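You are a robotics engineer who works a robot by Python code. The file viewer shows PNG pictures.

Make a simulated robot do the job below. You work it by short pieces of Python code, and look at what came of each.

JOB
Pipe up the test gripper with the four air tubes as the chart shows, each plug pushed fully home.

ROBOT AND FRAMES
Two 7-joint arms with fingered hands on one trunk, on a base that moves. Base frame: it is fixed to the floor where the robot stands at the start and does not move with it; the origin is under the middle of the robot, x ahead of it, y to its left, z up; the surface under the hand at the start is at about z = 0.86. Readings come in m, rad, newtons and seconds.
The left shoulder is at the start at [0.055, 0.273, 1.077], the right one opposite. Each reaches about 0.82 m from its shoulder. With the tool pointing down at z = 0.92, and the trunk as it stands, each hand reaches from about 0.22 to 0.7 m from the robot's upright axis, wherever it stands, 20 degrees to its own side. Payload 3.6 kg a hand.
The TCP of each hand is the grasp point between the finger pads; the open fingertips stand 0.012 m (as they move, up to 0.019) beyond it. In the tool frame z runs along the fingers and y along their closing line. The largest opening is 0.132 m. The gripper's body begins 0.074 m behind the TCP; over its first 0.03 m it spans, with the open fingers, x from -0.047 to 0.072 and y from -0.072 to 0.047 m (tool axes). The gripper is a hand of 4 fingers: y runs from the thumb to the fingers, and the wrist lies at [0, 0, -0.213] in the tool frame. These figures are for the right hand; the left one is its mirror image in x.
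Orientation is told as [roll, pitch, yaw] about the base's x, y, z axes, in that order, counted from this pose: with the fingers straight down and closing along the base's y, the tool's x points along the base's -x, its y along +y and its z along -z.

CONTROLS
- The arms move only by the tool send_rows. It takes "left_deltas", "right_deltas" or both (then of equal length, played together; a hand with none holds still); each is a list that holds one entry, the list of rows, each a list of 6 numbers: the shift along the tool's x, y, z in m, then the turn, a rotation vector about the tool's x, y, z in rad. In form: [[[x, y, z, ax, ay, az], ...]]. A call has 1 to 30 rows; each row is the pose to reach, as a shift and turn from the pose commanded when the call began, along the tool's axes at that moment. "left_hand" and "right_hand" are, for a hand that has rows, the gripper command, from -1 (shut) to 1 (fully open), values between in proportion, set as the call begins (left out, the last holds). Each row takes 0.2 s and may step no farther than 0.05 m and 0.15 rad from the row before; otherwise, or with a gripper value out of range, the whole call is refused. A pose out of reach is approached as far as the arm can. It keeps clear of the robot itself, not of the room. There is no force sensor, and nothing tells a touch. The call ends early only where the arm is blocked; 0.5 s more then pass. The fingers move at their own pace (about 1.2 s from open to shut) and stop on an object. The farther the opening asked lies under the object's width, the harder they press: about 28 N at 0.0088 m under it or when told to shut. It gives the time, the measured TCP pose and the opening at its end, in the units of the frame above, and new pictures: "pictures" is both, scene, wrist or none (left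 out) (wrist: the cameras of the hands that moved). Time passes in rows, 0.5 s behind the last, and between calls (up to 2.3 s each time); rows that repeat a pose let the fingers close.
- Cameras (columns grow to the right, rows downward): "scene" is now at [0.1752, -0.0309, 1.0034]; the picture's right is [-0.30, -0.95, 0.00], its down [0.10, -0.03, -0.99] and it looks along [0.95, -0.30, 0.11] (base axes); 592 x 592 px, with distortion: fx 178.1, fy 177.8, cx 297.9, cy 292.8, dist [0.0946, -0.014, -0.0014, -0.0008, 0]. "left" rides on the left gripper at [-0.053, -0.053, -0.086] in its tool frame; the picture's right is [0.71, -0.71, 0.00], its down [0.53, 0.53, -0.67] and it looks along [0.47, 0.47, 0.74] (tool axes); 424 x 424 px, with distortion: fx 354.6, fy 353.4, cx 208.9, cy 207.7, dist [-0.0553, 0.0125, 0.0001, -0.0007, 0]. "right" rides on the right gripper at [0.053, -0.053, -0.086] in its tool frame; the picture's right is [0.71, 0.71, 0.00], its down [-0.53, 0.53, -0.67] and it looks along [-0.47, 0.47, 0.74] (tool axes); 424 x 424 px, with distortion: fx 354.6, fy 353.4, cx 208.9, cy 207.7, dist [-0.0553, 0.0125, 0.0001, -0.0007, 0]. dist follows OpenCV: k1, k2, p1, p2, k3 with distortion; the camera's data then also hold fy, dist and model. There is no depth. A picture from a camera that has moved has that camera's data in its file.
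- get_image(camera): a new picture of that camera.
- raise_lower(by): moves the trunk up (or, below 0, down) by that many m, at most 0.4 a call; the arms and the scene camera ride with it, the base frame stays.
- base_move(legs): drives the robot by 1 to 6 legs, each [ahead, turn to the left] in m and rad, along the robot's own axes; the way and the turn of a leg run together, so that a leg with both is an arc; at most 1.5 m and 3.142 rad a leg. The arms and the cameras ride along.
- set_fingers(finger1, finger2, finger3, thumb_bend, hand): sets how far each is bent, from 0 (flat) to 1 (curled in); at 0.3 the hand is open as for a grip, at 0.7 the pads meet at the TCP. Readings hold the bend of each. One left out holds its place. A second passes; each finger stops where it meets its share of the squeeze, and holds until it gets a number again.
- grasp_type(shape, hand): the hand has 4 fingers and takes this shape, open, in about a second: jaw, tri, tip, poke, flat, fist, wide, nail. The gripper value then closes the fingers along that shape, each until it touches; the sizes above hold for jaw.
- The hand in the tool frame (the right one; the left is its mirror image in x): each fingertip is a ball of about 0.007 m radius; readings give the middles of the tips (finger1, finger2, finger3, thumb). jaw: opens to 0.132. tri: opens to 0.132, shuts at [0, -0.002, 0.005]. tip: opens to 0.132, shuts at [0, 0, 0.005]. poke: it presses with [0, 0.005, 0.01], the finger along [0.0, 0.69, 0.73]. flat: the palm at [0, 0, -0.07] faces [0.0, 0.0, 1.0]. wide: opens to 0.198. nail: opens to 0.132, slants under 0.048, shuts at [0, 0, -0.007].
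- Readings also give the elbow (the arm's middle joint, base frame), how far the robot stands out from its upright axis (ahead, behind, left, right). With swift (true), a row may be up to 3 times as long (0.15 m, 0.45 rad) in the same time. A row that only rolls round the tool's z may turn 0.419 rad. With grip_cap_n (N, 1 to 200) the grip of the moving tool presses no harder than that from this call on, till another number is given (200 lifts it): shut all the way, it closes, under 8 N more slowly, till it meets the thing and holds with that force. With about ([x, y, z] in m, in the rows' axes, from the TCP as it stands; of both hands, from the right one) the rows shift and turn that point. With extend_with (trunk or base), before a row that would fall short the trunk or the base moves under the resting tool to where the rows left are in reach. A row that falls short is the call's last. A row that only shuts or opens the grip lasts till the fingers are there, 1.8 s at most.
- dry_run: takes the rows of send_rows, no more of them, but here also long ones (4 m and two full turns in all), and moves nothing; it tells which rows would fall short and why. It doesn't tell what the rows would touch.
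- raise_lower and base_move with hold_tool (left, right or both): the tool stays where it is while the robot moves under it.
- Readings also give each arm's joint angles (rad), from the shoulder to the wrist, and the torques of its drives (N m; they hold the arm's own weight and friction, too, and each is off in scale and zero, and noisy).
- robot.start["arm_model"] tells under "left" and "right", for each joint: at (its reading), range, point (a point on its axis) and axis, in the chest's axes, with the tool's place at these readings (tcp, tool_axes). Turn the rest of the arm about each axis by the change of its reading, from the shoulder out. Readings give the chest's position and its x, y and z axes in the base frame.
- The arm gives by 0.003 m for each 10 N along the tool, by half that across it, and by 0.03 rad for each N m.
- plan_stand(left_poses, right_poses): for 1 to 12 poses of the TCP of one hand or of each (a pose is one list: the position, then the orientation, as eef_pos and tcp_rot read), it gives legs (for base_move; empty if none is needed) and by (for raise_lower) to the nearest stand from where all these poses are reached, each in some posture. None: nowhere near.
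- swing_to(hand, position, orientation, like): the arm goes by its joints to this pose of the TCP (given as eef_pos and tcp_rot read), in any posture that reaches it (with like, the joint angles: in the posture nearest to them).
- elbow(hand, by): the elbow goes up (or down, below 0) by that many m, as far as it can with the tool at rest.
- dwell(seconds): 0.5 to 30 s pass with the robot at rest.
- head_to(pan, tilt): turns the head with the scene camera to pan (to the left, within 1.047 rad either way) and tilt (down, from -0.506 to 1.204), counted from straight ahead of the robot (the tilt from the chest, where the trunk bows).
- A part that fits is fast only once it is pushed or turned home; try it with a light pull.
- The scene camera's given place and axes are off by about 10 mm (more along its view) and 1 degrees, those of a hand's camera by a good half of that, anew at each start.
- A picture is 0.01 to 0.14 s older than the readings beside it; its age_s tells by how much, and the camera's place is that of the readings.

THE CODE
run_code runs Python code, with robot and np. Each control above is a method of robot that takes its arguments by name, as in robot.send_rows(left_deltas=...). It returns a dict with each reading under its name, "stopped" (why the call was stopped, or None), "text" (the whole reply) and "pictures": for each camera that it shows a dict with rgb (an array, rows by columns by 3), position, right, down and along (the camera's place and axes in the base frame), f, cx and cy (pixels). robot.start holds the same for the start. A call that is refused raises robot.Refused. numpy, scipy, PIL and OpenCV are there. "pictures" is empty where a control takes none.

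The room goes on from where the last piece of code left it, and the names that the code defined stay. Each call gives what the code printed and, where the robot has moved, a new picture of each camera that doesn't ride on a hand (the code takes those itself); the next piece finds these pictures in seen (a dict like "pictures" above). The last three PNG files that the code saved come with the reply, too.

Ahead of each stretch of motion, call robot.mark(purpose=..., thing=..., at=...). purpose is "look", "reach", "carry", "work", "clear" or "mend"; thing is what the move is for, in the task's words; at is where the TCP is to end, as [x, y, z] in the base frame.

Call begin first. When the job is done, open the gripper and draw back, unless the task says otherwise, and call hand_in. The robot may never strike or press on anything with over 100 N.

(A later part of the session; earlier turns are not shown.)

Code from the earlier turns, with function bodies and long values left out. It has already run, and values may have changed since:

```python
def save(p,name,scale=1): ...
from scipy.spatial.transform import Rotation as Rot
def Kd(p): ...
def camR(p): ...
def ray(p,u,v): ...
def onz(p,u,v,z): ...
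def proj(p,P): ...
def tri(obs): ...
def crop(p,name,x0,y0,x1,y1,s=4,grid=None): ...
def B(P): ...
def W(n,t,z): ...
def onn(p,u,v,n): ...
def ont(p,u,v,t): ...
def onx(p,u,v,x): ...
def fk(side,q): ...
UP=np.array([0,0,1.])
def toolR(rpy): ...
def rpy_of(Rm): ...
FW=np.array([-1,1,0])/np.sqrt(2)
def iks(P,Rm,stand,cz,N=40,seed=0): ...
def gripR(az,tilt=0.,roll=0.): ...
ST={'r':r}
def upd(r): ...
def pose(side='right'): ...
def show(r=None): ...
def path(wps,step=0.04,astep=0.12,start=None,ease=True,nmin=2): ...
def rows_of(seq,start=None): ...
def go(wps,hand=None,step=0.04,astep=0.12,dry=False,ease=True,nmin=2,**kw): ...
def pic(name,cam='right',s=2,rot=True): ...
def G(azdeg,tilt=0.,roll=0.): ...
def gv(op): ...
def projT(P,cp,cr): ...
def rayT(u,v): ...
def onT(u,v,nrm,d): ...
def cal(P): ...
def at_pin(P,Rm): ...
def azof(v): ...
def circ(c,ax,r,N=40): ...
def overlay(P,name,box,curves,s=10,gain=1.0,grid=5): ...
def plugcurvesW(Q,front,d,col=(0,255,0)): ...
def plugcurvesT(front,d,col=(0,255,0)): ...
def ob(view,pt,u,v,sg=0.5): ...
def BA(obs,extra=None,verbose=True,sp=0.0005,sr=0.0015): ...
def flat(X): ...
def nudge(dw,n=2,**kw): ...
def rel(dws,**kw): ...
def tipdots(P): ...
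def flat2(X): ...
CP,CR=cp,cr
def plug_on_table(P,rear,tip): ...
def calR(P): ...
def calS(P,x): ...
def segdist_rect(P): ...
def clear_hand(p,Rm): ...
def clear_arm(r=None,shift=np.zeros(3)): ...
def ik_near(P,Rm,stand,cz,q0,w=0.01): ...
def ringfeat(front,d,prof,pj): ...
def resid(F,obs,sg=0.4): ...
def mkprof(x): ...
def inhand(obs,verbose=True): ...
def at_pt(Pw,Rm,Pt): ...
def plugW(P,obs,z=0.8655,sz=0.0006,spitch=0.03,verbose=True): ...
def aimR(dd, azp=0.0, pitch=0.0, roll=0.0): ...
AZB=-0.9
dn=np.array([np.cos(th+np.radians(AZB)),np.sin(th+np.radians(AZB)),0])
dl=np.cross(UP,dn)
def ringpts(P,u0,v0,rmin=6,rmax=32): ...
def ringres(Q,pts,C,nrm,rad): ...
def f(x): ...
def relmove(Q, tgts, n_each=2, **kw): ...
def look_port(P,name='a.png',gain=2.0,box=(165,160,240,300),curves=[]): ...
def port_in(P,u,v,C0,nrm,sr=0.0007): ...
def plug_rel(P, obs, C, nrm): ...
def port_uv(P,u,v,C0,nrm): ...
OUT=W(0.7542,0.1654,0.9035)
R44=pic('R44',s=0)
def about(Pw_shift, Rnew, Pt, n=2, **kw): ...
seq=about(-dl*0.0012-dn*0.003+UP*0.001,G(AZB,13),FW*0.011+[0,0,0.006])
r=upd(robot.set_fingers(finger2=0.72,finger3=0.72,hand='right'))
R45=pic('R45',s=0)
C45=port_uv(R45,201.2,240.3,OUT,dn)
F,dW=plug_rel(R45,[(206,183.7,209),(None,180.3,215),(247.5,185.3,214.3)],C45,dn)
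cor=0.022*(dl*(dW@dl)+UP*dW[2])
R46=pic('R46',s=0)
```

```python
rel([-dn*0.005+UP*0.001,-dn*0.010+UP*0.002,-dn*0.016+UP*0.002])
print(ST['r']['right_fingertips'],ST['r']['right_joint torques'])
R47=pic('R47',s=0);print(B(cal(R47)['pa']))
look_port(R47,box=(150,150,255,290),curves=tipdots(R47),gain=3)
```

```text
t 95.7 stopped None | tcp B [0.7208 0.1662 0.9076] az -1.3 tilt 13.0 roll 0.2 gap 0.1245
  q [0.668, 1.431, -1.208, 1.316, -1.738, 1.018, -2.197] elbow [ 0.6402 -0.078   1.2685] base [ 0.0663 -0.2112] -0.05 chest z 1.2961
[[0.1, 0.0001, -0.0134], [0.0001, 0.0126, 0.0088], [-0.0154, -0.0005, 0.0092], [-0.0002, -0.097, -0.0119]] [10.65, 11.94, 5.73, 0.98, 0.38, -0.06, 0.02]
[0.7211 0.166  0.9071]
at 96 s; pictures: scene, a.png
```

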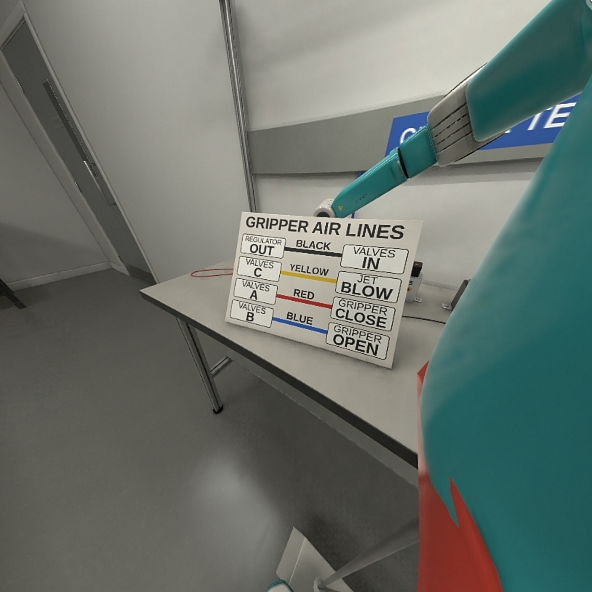

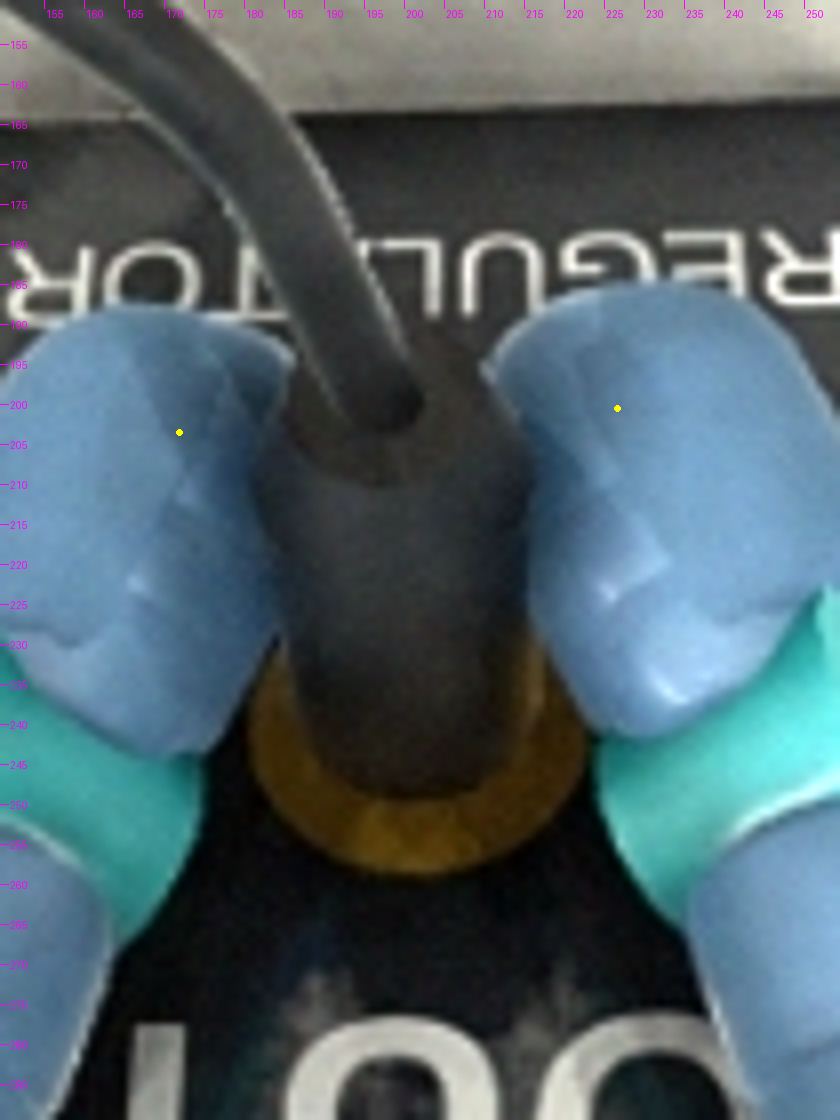

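```python
rel([-dn*0.003+UP*0.002,-dn*0.006+UP*0.0035,-dn*0.010+UP*0.004])
print(ST['r']['right_fingertips'],ST['r']['right_joint torques'])
R48=pic('R48',s=0);print(B(cal(R48)['pa']))
look_port(R48,box=(150,150,255,290),curves=tipdots(R48),gain=3)
```

```text
t 96.8 stopped None | tcp B [0.7079 0.1669 0.9131] az -1.2 tilt 13.0 roll 0.3 gap 0.1245
  q [0.674, 1.443, -1.206, 1.37, -1.756, 1.033, -2.15] elbow [ 0.6415 -0.0781  1.2723] base [ 0.0663 -0.2112] -0.05 chest z 1.2961
[[0.1, 0.0001, -0.0134], [0.0002, 0.0068, 0.0068], [-0.0137, 0.0001, 0.0094], [-0.0002, -0.097, -0.0119]] [10.49, 12.75, 5.78, -0.07, -0.04, -0.27, 0.03]
[0.7089 0.1669 0.9127]
at 97 s; pictures: scene, a.png
```

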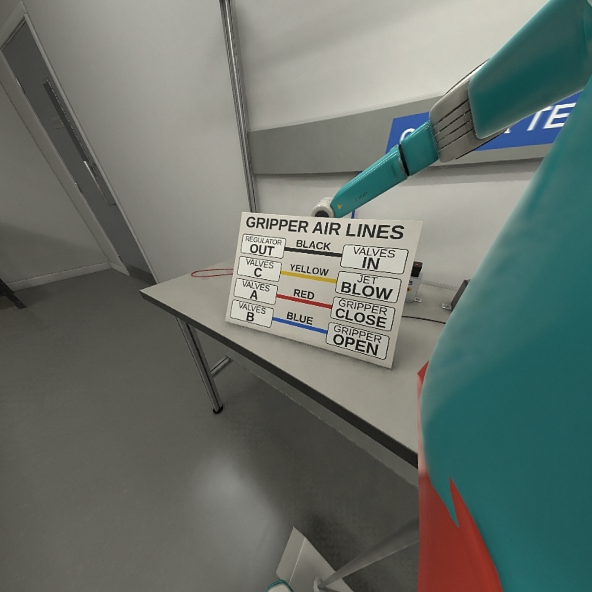

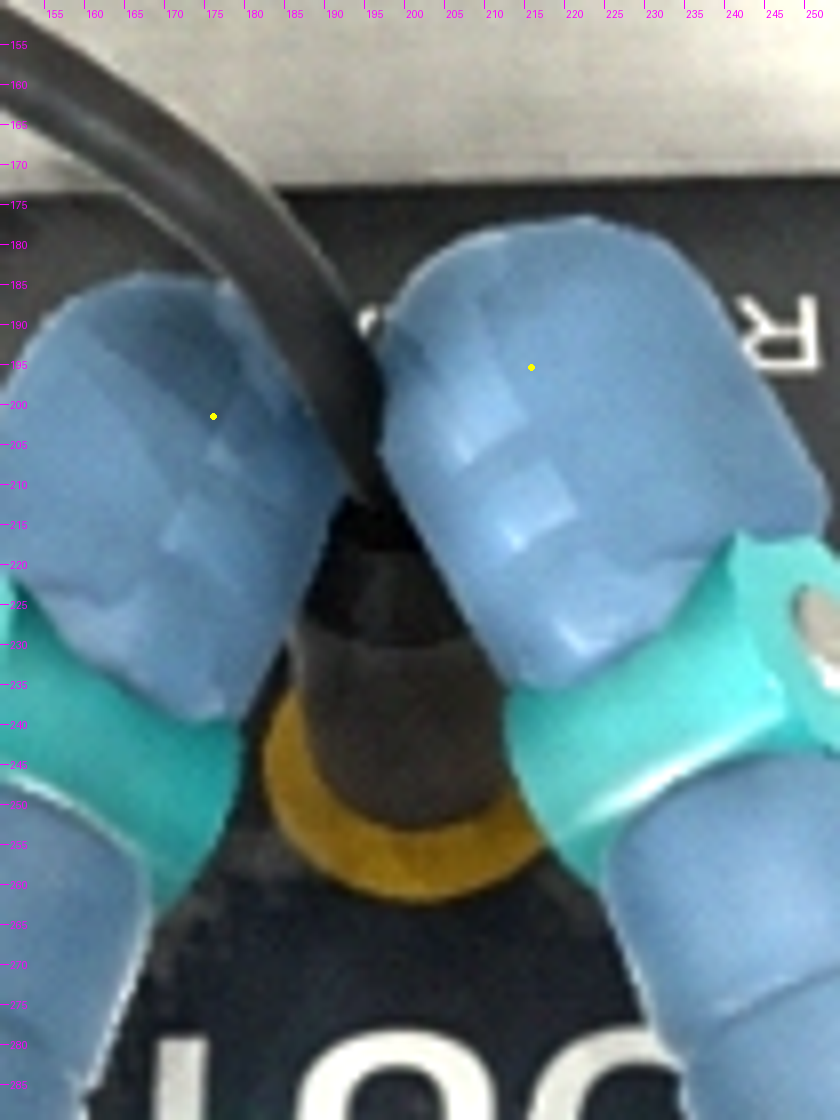

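```python
cor=-UP*0.0018
rel([dn*0.002+cor,dn*0.006+cor,dn*0.011+cor,dn*0.015+cor])
print(ST['r']['right_fingertips'],ST['r']['right_joint torques'])
R49=pic('R49',s=0);print(B(cal(R49)['pa']))
look_port(R49,box=(150,150,255,290),curves=tipdots(R49),gain=3)
```

```text
t 98.0 stopped None | tcp B [0.7095 0.169  0.9117] az -1.0 tilt 12.1 roll 0.3 gap 0.1245
  q [0.67, 1.429, -1.201, 1.323, -1.719, 1.025, -2.204] elbow [ 0.6425 -0.0803  1.2689] base [ 0.0663 -0.2112] -0.05 chest z 1.2967
[[0.1, 0.0001, -0.0134], [0.0003, 0.0031, 0.0062], [-0.013, 0.0, 0.0108], [-0.0002, -0.097, -0.0119]] [7.75, 22.11, 4.3, -8.68, -3.88, -0.16, -0.1]
[0.7098 0.1692 0.9112]
at 98 s; pictures: scene, a.png
```

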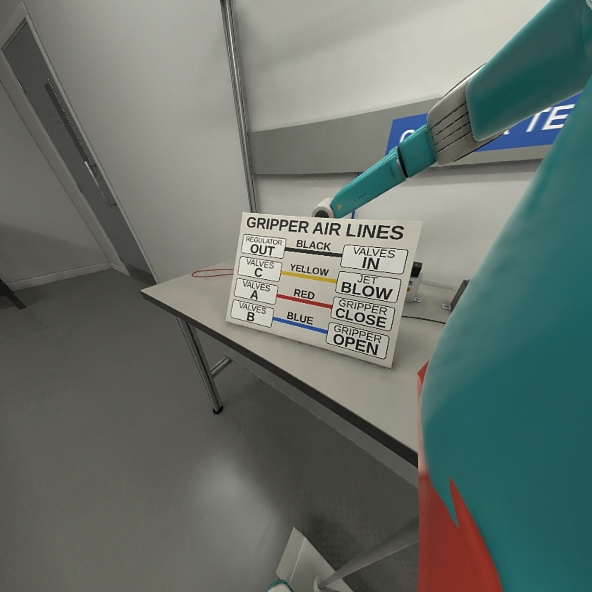

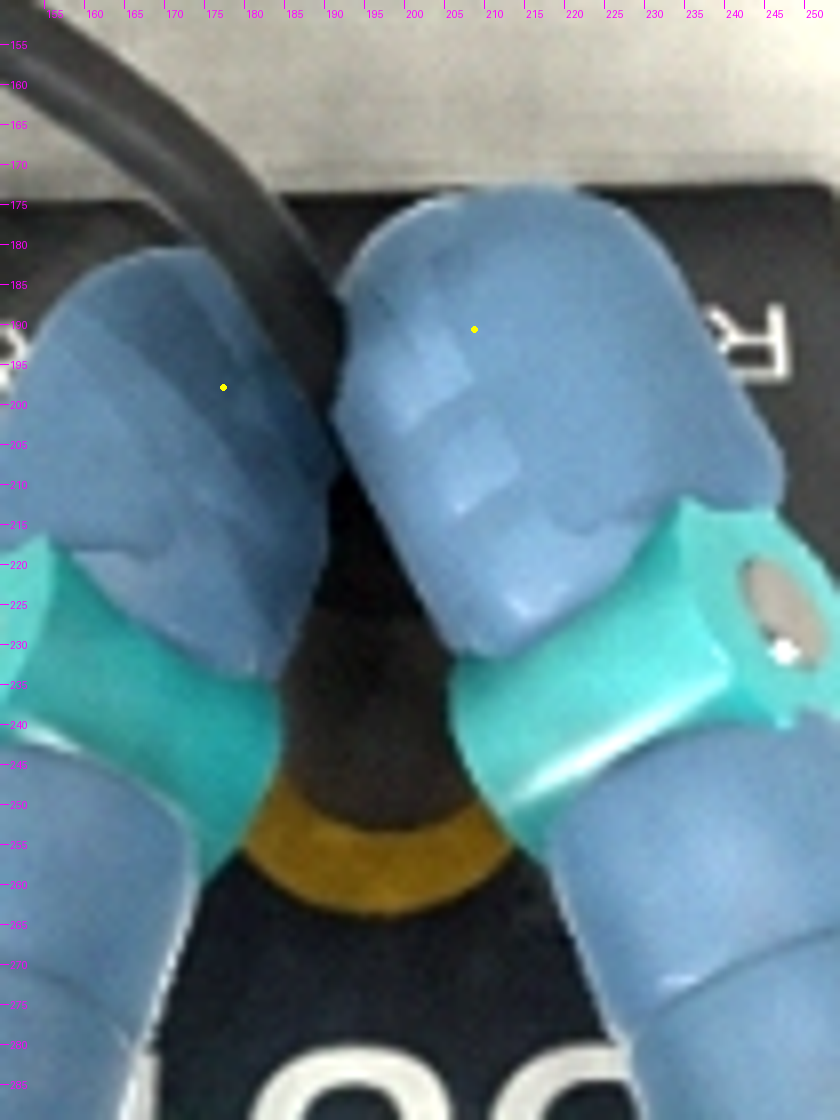

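```python
def force(tau,tau0,q=None,Pt=FW*0.015+np.array([0,0,0.008]),verbose=True):
    r=ST['r'];q=q if q is not None else r['right_joint angles'];p,R_,pts,axs=fk('right',q);C=np.array(r['chest axes']).T
    c=p+R_@Pt;J=np.array([np.cross(axs[i],c-pts[i]) for i in range(7)])@C.T
    sg=np.array([0.7,0.7,0.35,0.35,0.12,0.12,0.1]);dt=np.array(tau)-np.array(tau0)
    F,*_=np.linalg.lstsq(J/sg[:,None],dt/sg,rcond=None)
    if verbose: print('force on plug fwd/left/up',np.array([F@dn,F@dl,F[2]]).round(1),'resid',(dt-J@F).round(1))
    return F
t0=[9.6,12.4,5.2,-0.3,0.0,-0.1,0.0]
for nm,tq in [('R34',[7.82,15.8,4.4,-3.5,-1.06,-0.14,0.01]),('R35',[7.4,17.34,4.14,-4.18,-1.56,-0.2,0.01]),('R36',[5.86,19.83,3.45,-5.44,-2.34,-0.24,0.02]),('R37',[5.98,24.02,2.56,-9.32,-3.87,-0.74,0.13]),('R39',[6.53,18.67,3.03,-5.57,-2.26,-0.03,-0.24]),('R40',[8.65,12.66,4.63,-0.98,0.06,-0.03,-0.07]),('R41',[8.81,16.95,4.95,-3.58,-1.24,-0.41,-0.11]),('R42',[8.2,24.27,3.92,-9.0,-3.45,-0.86,0.07]),('R43',[8.8,11.57,4.88,-0.21,0.08,-0.05,-0.02]),('R44',[8.54,14.09,4.72,-0.93,-0.33,-0.13,0.0]),('R45',[9.57,11.05,5.11,0.3,0.35,-0.16,0.0]),('R46',[9.52,17.98,4.33,-5.22,-2.12,-0.17,-0.03]),('R47',[10.65,11.94,5.73,0.98,0.38,-0.06,0.02]),('R48',[10.49,12.75,5.78,-0.07,-0.04,-0.27,0.03]),('R49',[7.75,22.11,4.3,-8.68,-3.88,-0.16,-0.1])]:
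    print(nm,end=' ');force(tq,t0)
```

```text
R34 force on plug fwd/left/up [ 7.3  0.9 -2.5] resid [-0.5  0.6  0.1 -0.5  0.2 -0.1  0. ]
R35 force on plug fwd/left/up [10.   1.4 -3. ] resid [-0.7  1.1  0.1 -0.2  0.1 -0.1  0. ]
R36 force on plug fwd/left/up [14.5  1.9 -4.9] resid [-1.3  1.9  0.   0.3  0.1 -0.1  0. ]
R37 force on plug fwd/left/up [24.2  5.1 -8.2] resid [-0.6  2.7 -0.3 -0.1  0.3 -0.2  0.2]
R39 force on plug fwd/left/up [14.2  1.3 -5.3] resid [-0.3  1.  -0.1  0.   0.1 -0.  -0.2]
R40 force on plug fwd/left/up [ 0.9 -0.4 -1.6] resid [-0.1  0.3  0.  -0.4  0.1 -0.  -0.1]
R41 force on plug fwd/left/up [ 7.8  2.1 -1.2] resid [-0.5  1.2 -0.  -0.3  0.2 -0.1 -0.1]
R42 force on plug fwd/left/up [21.3  5.3 -3.7] resid [-0.4  2.9 -0.4 -0.6  0.4 -0.2  0.1]
R43 force on plug fwd/left/up [-0.  -0.2 -1.6] resid [-0.2 -0.3  0.1 -0.  -0.   0.  -0. ]
R44 force on plug fwd/left/up [ 2.3  0.1 -1.1] resid [-0.5  0.9 -0.1  0.2  0.  -0.1  0. ]
R45 force on plug fwd/left/up [-1.6  0.  -1. ] resid [ 0.1 -0.1 -0.  -0.1  0.   0.   0. ]
R46 force on plug fwd/left/up [12.1  2.  -1.1] resid [ 0.7  0.  -0.2 -0.2  0.1 -0.  -0. ]
R47 force on plug fwd/left/up [-3.  -0.5  2.4] resid [ 0.1  0.1 -0.1  0.3 -0.1 -0.   0. ]
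R48 force on plug fwd/left/up [-0.4  0.7  1.4] resid [-0.   0.2 -0.1  0.1 -0.  -0.   0. ]
R49 force on plug fwd/left/up [21.4  3.4 -1.8] resid [-0.5 -0.3  0.2 -0.1 -0.   0.  -0. ]
at 98 s; pictures: none, as the robot has not moved
```

```python
rel([-dn*0.007,-dn*0.014,-dn*0.019,-dn*0.023])
print(ST['r']['right_fingertips'],ST['r']['right_joint torques']);force(ST['r']['right_joint torques'],t0)
R50=pic('R50',s=0);print(B(cal(R50)['pa']))
look_port(R50,box=(150,150,255,290),curves=tipdots(R50),gain=3)
```

```text
t 99.3 stopped None | tcp B [0.7039 0.1676 0.9113] az -1.3 tilt 13.1 roll 0.3 gap 0.1245
  q [0.675, 1.442, -1.206, 1.388, -1.773, 1.037, -2.124] elbow [ 0.6414 -0.0767  1.2725] base [ 0.0663 -0.2112] -0.05 chest z 1.2975
[[0.1, 0.0001, -0.0134], [-0.0006, 0.0028, 0.0075], [-0.013, 0.0, 0.0108], [-0.0002, -0.097, -0.0119]] [9.45, 10.0, 5.0, 1.21, 0.67, -0.21, 0.01]
force on plug fwd/left/up [-3.4 -0.3 -1.5] resid [ 0.1 -0.1 -0.   0.1 -0.   0.   0. ]
[0.7031 0.1681 0.9109]
at 99 s; pictures: scene, a.png
```

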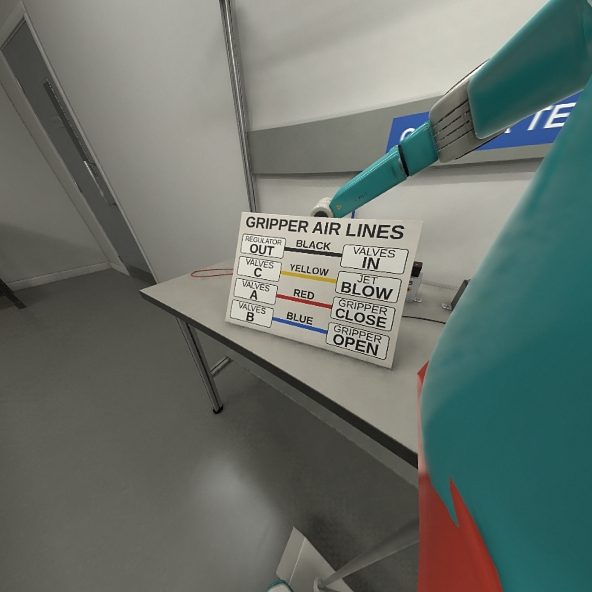

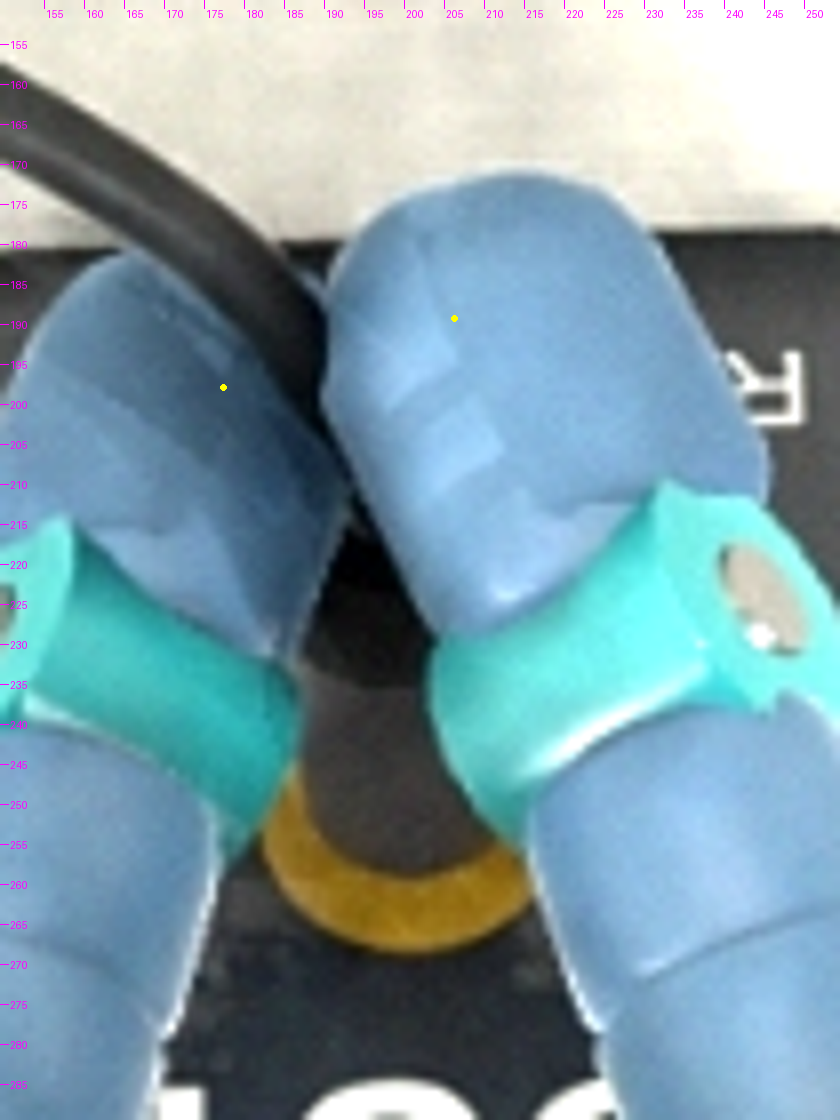

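```python
rel([-dn*0.003,-dn*0.006])
print(ST['r']['right_fingertips'],ST['r']['right_joint torques']);force(ST['r']['right_joint torques'],t0)
R51=pic('R51',s=0);print(B(cal(R51)['pa']))
look_port(R51,box=(150,150,255,290),curves=tipdots(R51),gain=3)
```

```text
t 102.4 stopped None | tcp B [0.6987 0.1672 0.9112] az -1.2 tilt 13.3 roll 0.3 gap 0.1245
  q [0.675, 1.443, -1.208, 1.407, -1.785, 1.042, -2.101] elbow [ 0.6431 -0.0792  1.2773] base [ 0.0663 -0.2112] -0.05 chest z 1.2975
[[0.1, 0.0001, -0.0134], [-0.0006, 0.0028, 0.0075], [-0.0132, 0.0, 0.0115], [-0.0002, -0.097, -0.0119]] [9.33, 8.13, 5.23, 2.06, 0.92, -0.28, 0.05]
force on plug fwd/left/up [-5.1 -0.2 -2. ] resid [-0.  -0.9  0.1  0.2 -0.1  0.1  0. ]
[0.699  0.1671 0.9109]
at 102 s; pictures: scene, a.png
```

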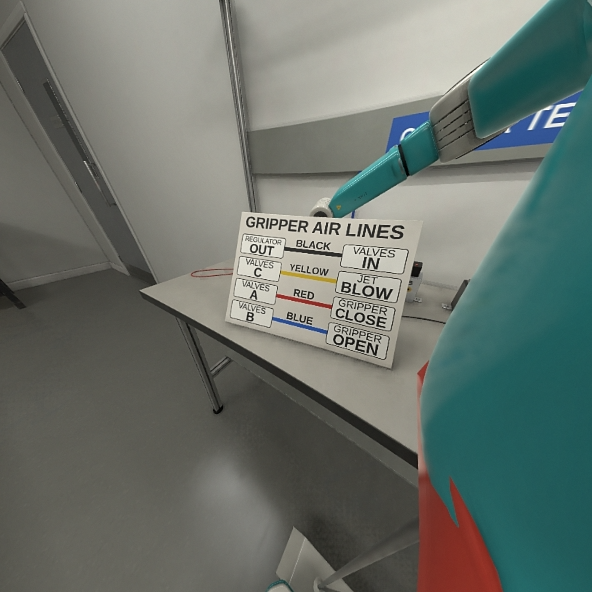

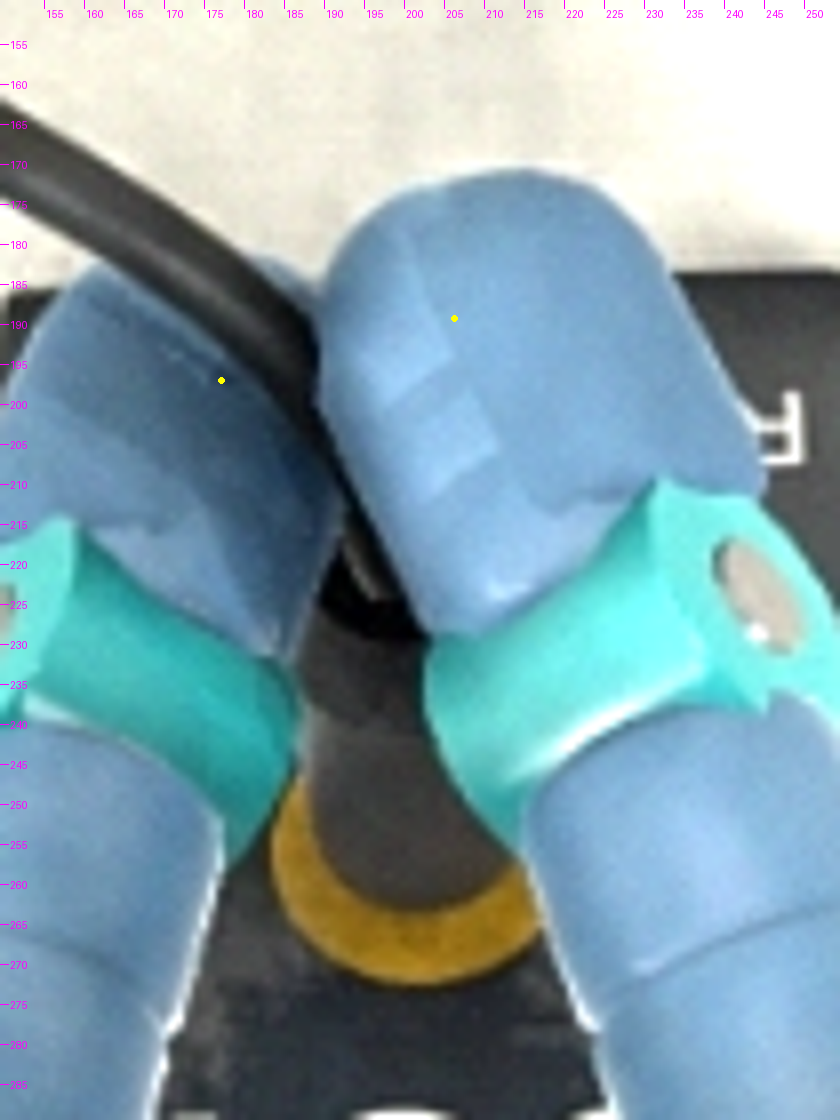

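```python
cor=-dl*0.0015
rel([dn*0.006+cor*0.5,dn*0.013+cor,dn*0.020+cor,dn*0.026+cor])
print(ST['r']['right_fingertips']);force(ST['r']['right_joint torques'],t0)
R52=pic('R52',s=0);print(B(cal(R52)['pa']))
look_port(R52,box=(150,150,255,290),curves=tipdots(R52),gain=3)
```

```text
t 105.0 stopped None | tcp B [0.7139 0.1662 0.91  ] az -1.2 tilt 12.5 roll 0.1 gap 0.1245
  q [0.665, 1.436, -1.199, 1.333, -1.733, 1.026, -2.19] elbow [ 0.6441 -0.0797  1.2713] base [ 0.0663 -0.2112] -0.05 chest z 1.2972
[[0.1, 0.0001, -0.0134], [0.0006, -0.0067, 0.0034], [-0.0126, -0.0003, 0.0126], [-0.0002, -0.097, -0.0119]]
force on plug fwd/left/up [ 9.4  3.2 -0.8] resid [-0.2 -0.1  0.1 -0.2  0.   0.  -0.1]
[0.7133 0.1661 0.9103]
at 105 s; pictures: scene, a.png
```

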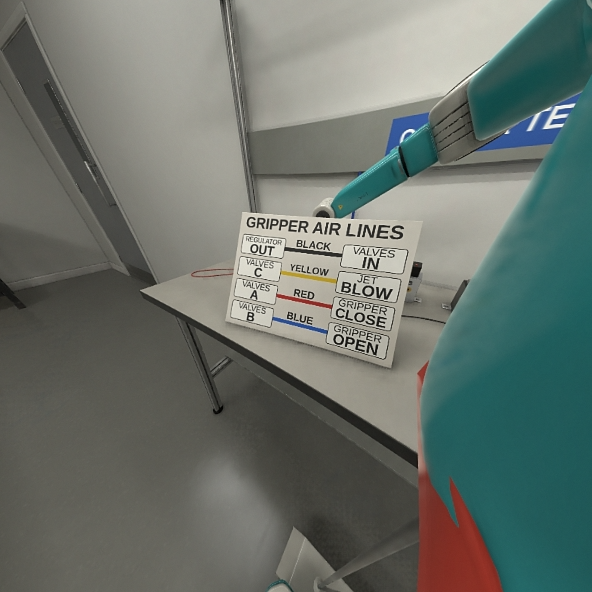

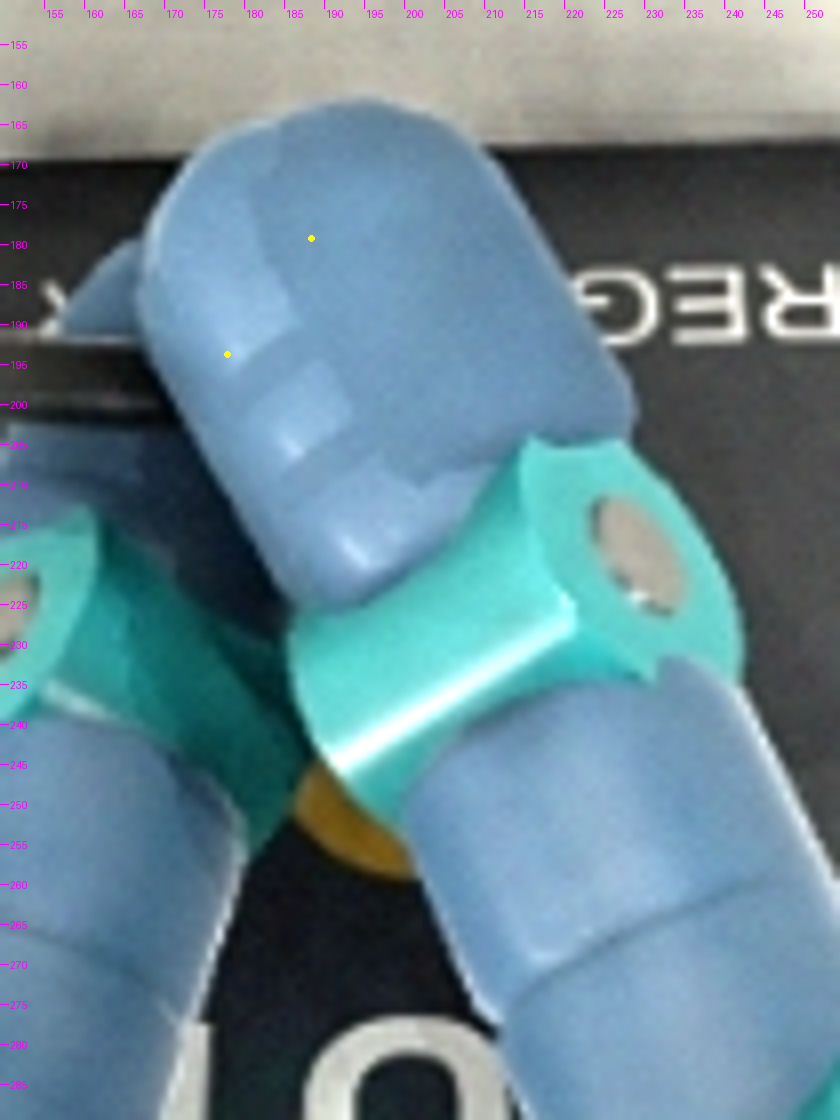

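```python
robot.mark(purpose='mend',thing='black plug in regulator OUT',at=W(0.705,0.165,0.909).tolist())
rel([-dn*0.006,-dn*0.012])
r=upd(robot.set_fingers(finger2=0.60,finger3=0.60,hand='right'));print(r['right_fingertips'],r['right_bend']);show()
R53=pic('R53',s=2);print(B(cal(R53)['pa']))
look_port(R53,box=(150,150,255,290),curves=tipdots(R53),gain=3)
```

```text
t 105.9 stopped None | tcp B [0.7095 0.1659 0.9111] az -1.3 tilt 13.0 roll 0.2 gap 0.1245
  q [0.668, 1.443, -1.203, 1.37, -1.759, 1.031, -2.15] elbow [ 0.6443 -0.0796  1.2734] base [ 0.0663 -0.2112] -0.05 chest z 1.2964
[[0.1, 0.0001, -0.0134], [-0.0001, 0.0107, 0.0021], [-0.0275, 0.0004, 0.0153], [-0.0002, -0.097, -0.0119]] [0.0, 0.69, 0.52, 0.0]
t 107.1 stopped None | tcp B [0.7068 0.1669 0.9126] az -1.2 tilt 12.9 roll 0.2 gap 0.1245
  q [0.668, 1.443, -1.201, 1.372, -1.759, 1.031, -2.149] elbow [ 0.6443 -0.0796  1.2734] base [ 0.0663 -0.2112] -0.05 chest z 1.2964
[0.7072 0.1674 0.9123]
at 107 s; pictures: scene, R53.png, a.png
```

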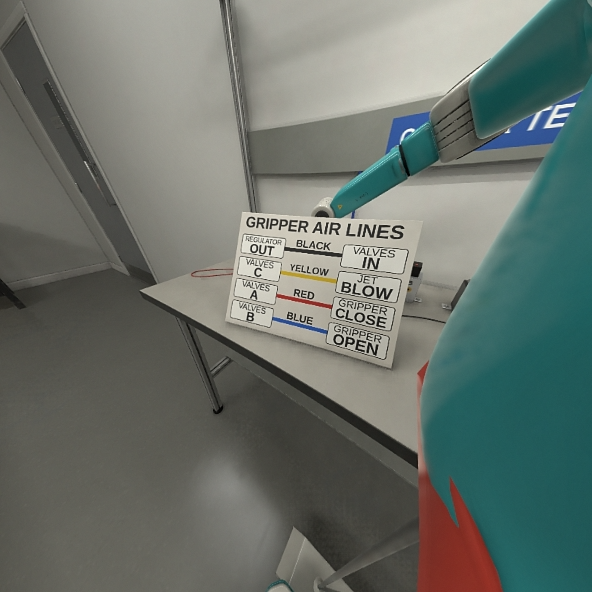

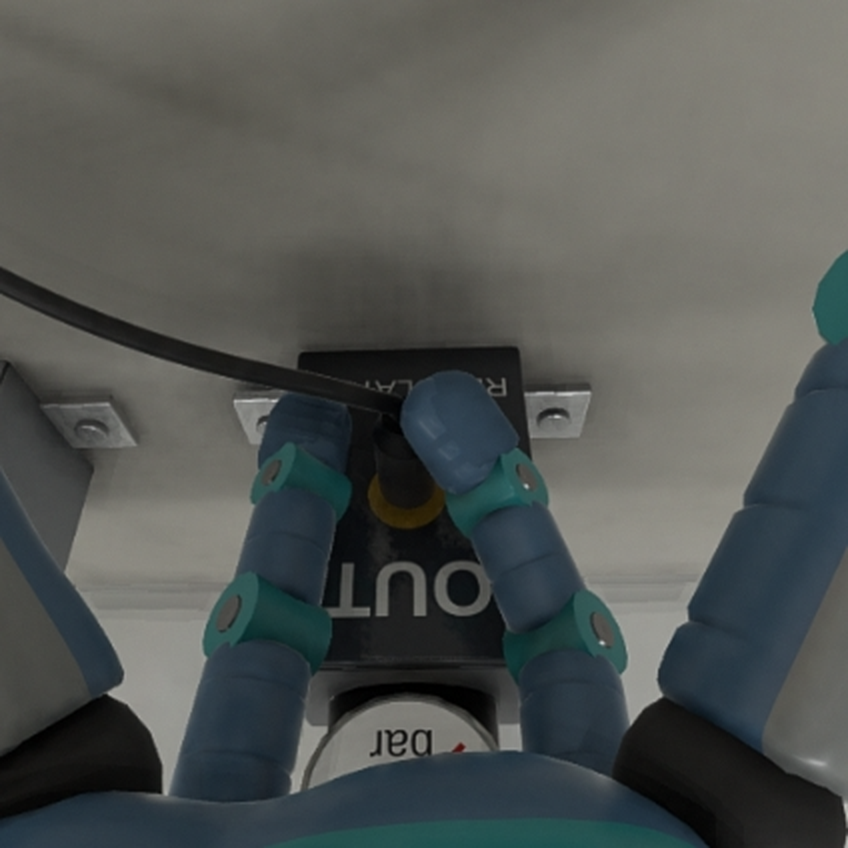

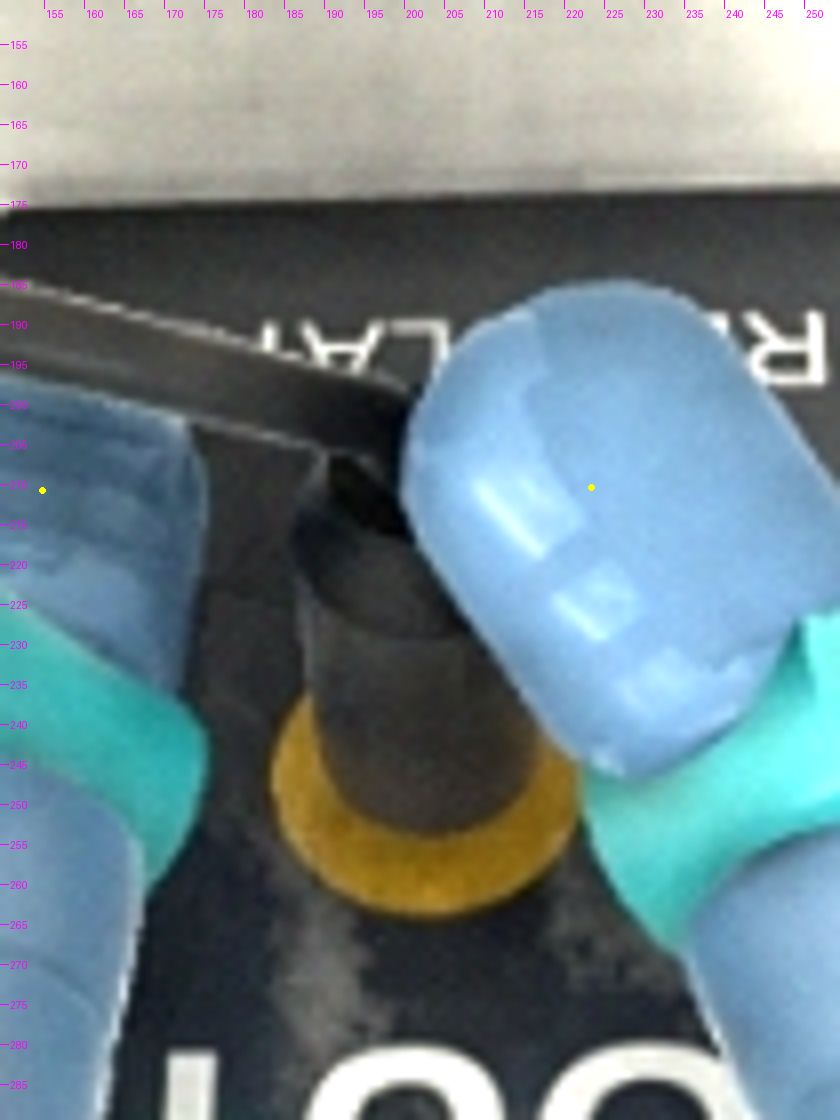

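```python
A53=cal(R53);C53=port_uv(R53,202.8,246.3,OUT,dn);print(B(C53))
PB=FW*0.011+np.array([0,0,0.0055]);Rp=G(AZB,10)
tg=at_pt(C53-(0.0036+0.0265)*dn+[0,0,0.0008],Rp,PB);print(B(tg[0]))
st=(A53['pa'],A53['Ra'])
seq=path([tg],start=st,ease=False,nmin=5)+[tg]*3
r=upd(robot.send_rows(right_deltas=[rows_of(seq,st)],right_hand=-0.68));show();print(r['right_fingertips'],r['right_shape'],r['right_bend']);force(r['right_joint torques'],t0)
R54=pic('R54',s=2);print(B(cal(R54)['pa']))
look_port(R54,box=(150,150,255,290),curves=tipdots(R54)+[(projT(PB,CP,CR)[0],(255,0,0))],gain=3)
```

```text
[0.7547 0.1662 0.9044]
[0.7129 0.1669 0.9087]
t 109.2 stopped None | tcp B [0.7142 0.1664 0.9076] az -0.8 tilt 10.0 roll -0.1 gap 0.0378
  q [0.653, 1.433, -1.185, 1.304, -1.672, 1.019, -2.255] elbow [ 0.6439 -0.0785  1.2718] base [ 0.0663 -0.2112] -0.05 chest z 1.2964
[[0.0366, -0.0002, 0.0053], [0.0001, 0.0219, 0.0054], [-0.0221, -0.0005, 0.0053], [0.0007, -0.0254, 0.0066]] wide [0.52, 0.61, 0.6, 0.6]
force on plug fwd/left/up [ 0.9 -0.4 -1.5] resid [ 0.1  0.4 -0.1  0.   0.  -0.  -0. ]
[0.7138 0.166  0.9073]
at 109 s; pictures: scene, R54.png, a.png
```

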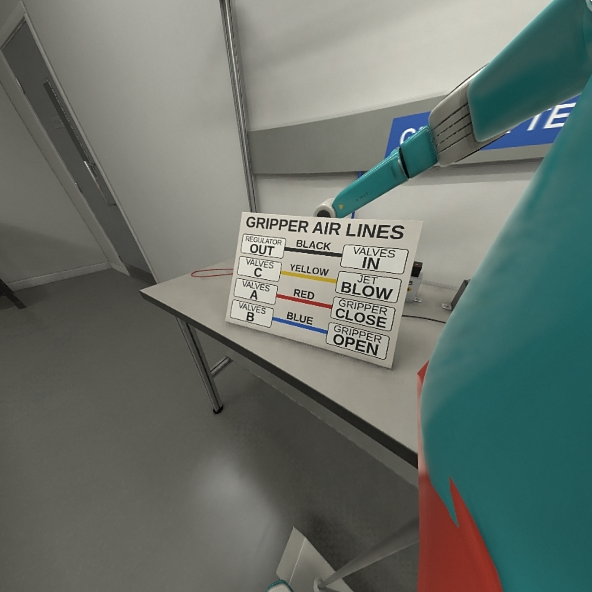

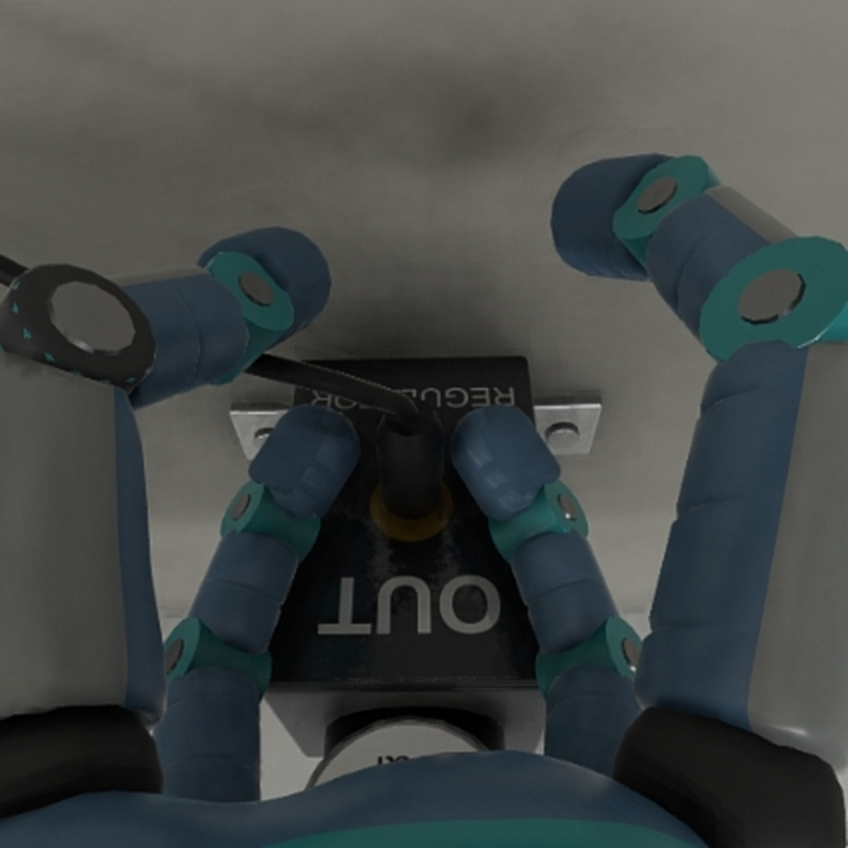

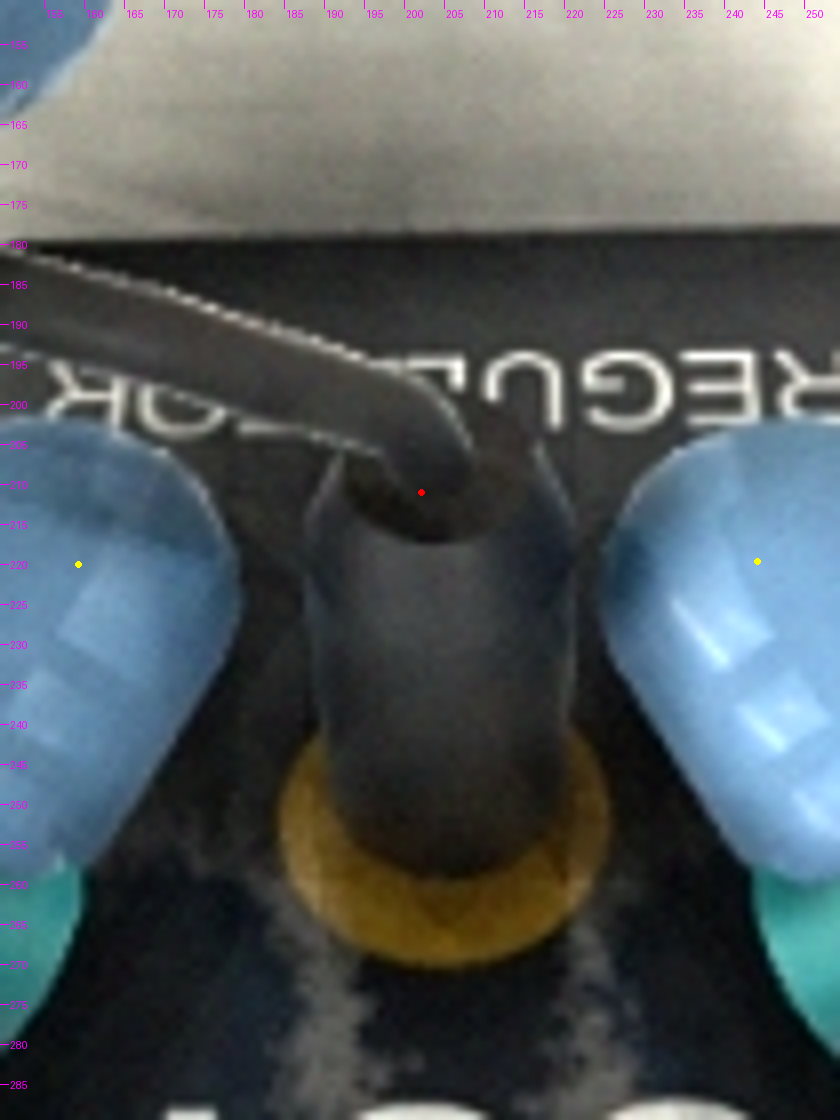

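```python
cor=dl*0.0009+UP*0.0012
rel([cor]*6,right_hand=-1.0)
print(ST['r']['right_fingertips']);force(ST['r']['right_joint torques'],t0)
R55=pic('R55',s=2);print(B(cal(R55)['pa']))
look_port(R55,box=(150,150,255,290),curves=tipdots(R55),gain=3)
```

```text
t 111.1 stopped None | tcp B [0.7137 0.1652 0.909 ] az -0.8 tilt 10.0 roll -0.1 gap 0.0038
  q [0.654, 1.435, -1.183, 1.306, -1.672, 1.023, -2.255] elbow [ 0.6412 -0.0812  1.269 ] base [ 0.0663 -0.2112] -0.05 chest z 1.297
[[0.0107, 0.0008, 0.0064], [-0.0006, 0.0194, 0.0062], [-0.0173, 0.0002, 0.0051], [0.0, -0.0049, 0.0072]]
force on plug fwd/left/up [ 3.6  0.4 -2.9] resid [ 0.2 -0.1 -0.  -0.3  0.1  0.  -0.1]
[0.7131 0.1657 0.9089]
at 111 s; pictures: scene, R55.png, a.png
```

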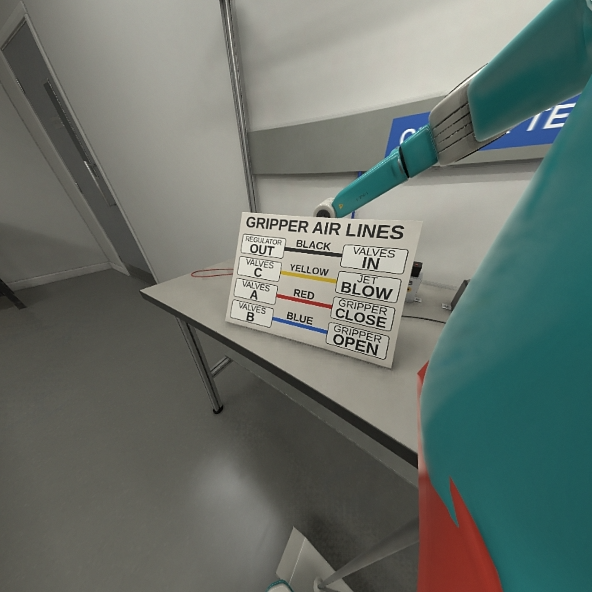

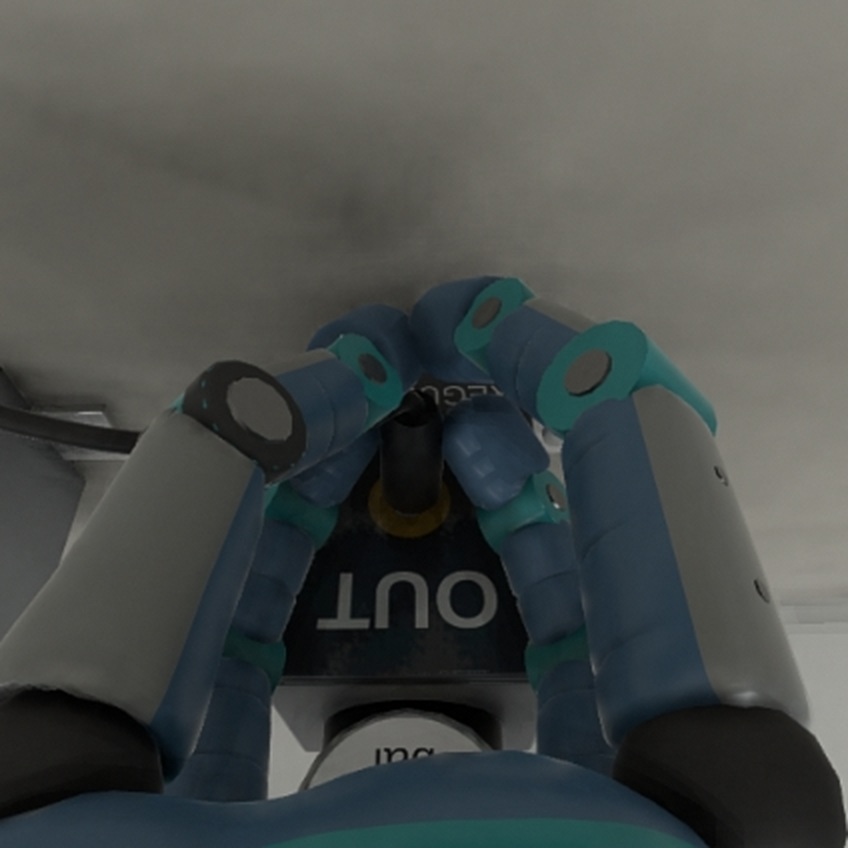

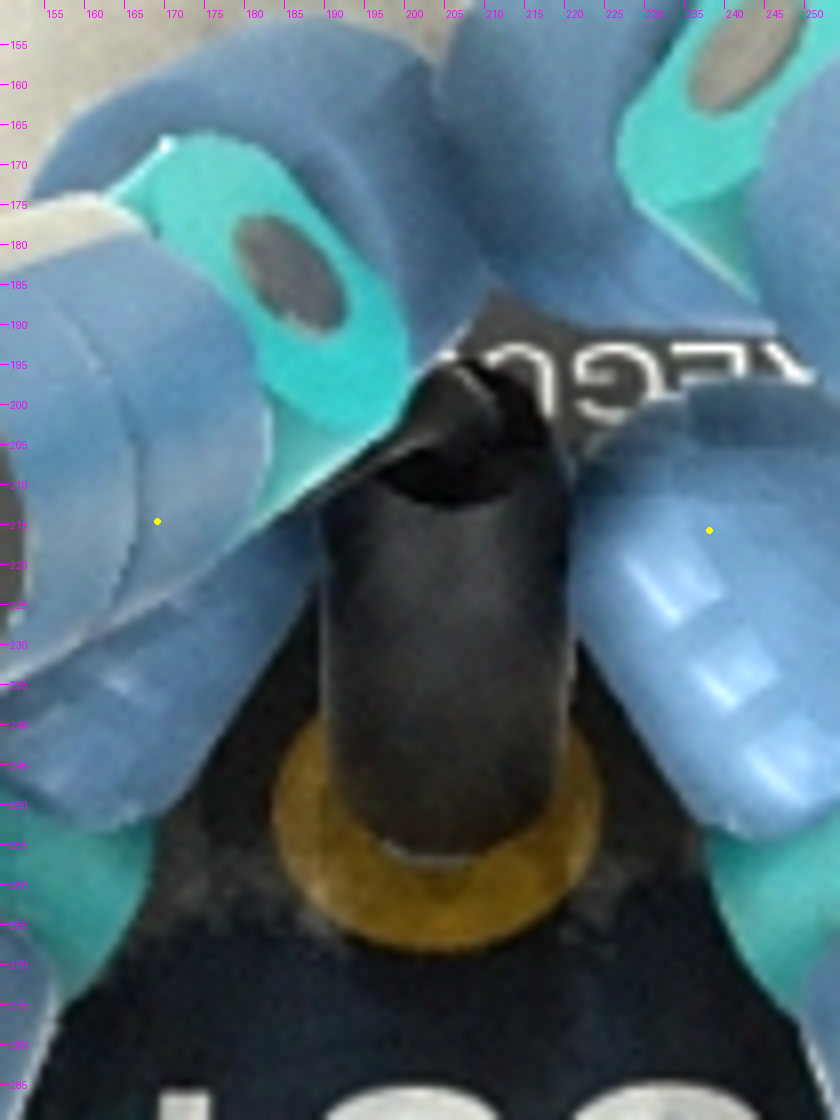

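```python
seq=about(dn*0.016+UP*0.001-dl*0.0005,G(AZB,14),FW*0.008+[0,0,0.006],n=4)
r=upd(robot.send_rows(right_deltas=[rows_of(seq)]));show()
print(ST['r']['right_fingertips']);force(ST['r']['right_joint torques'],t0)
R56=pic('R56',s=0);print(B(cal(R56)['pa']))
look_port(R56,box=(150,150,255,290),curves=tipdots(R56),gain=3)
```

```text
t 112.2 stopped None | tcp B [0.7184 0.1671 0.908 ] az -0.6 tilt 13.2 roll -0.2 gap 0.0027
  q [0.665, 1.426, -1.201, 1.311, -1.74, 1.023, -2.208] elbow [ 0.641  -0.078   1.2682] base [ 0.0663 -0.2112] -0.05 chest z 1.2972
[[0.0031, -0.0003, 0.0061], [0.0002, 0.0141, 0.0035], [-0.0129, -0.0002, 0.0032], [0.0001, -0.0034, 0.0048]]
force on plug fwd/left/up [19.3  1.1  1.7] resid [ 0.3 -0.1 -0.1  0.1 -0.   0.   0. ]
[0.7181 0.1666 0.908 ]
at 112 s; pictures: scene, a.png
```

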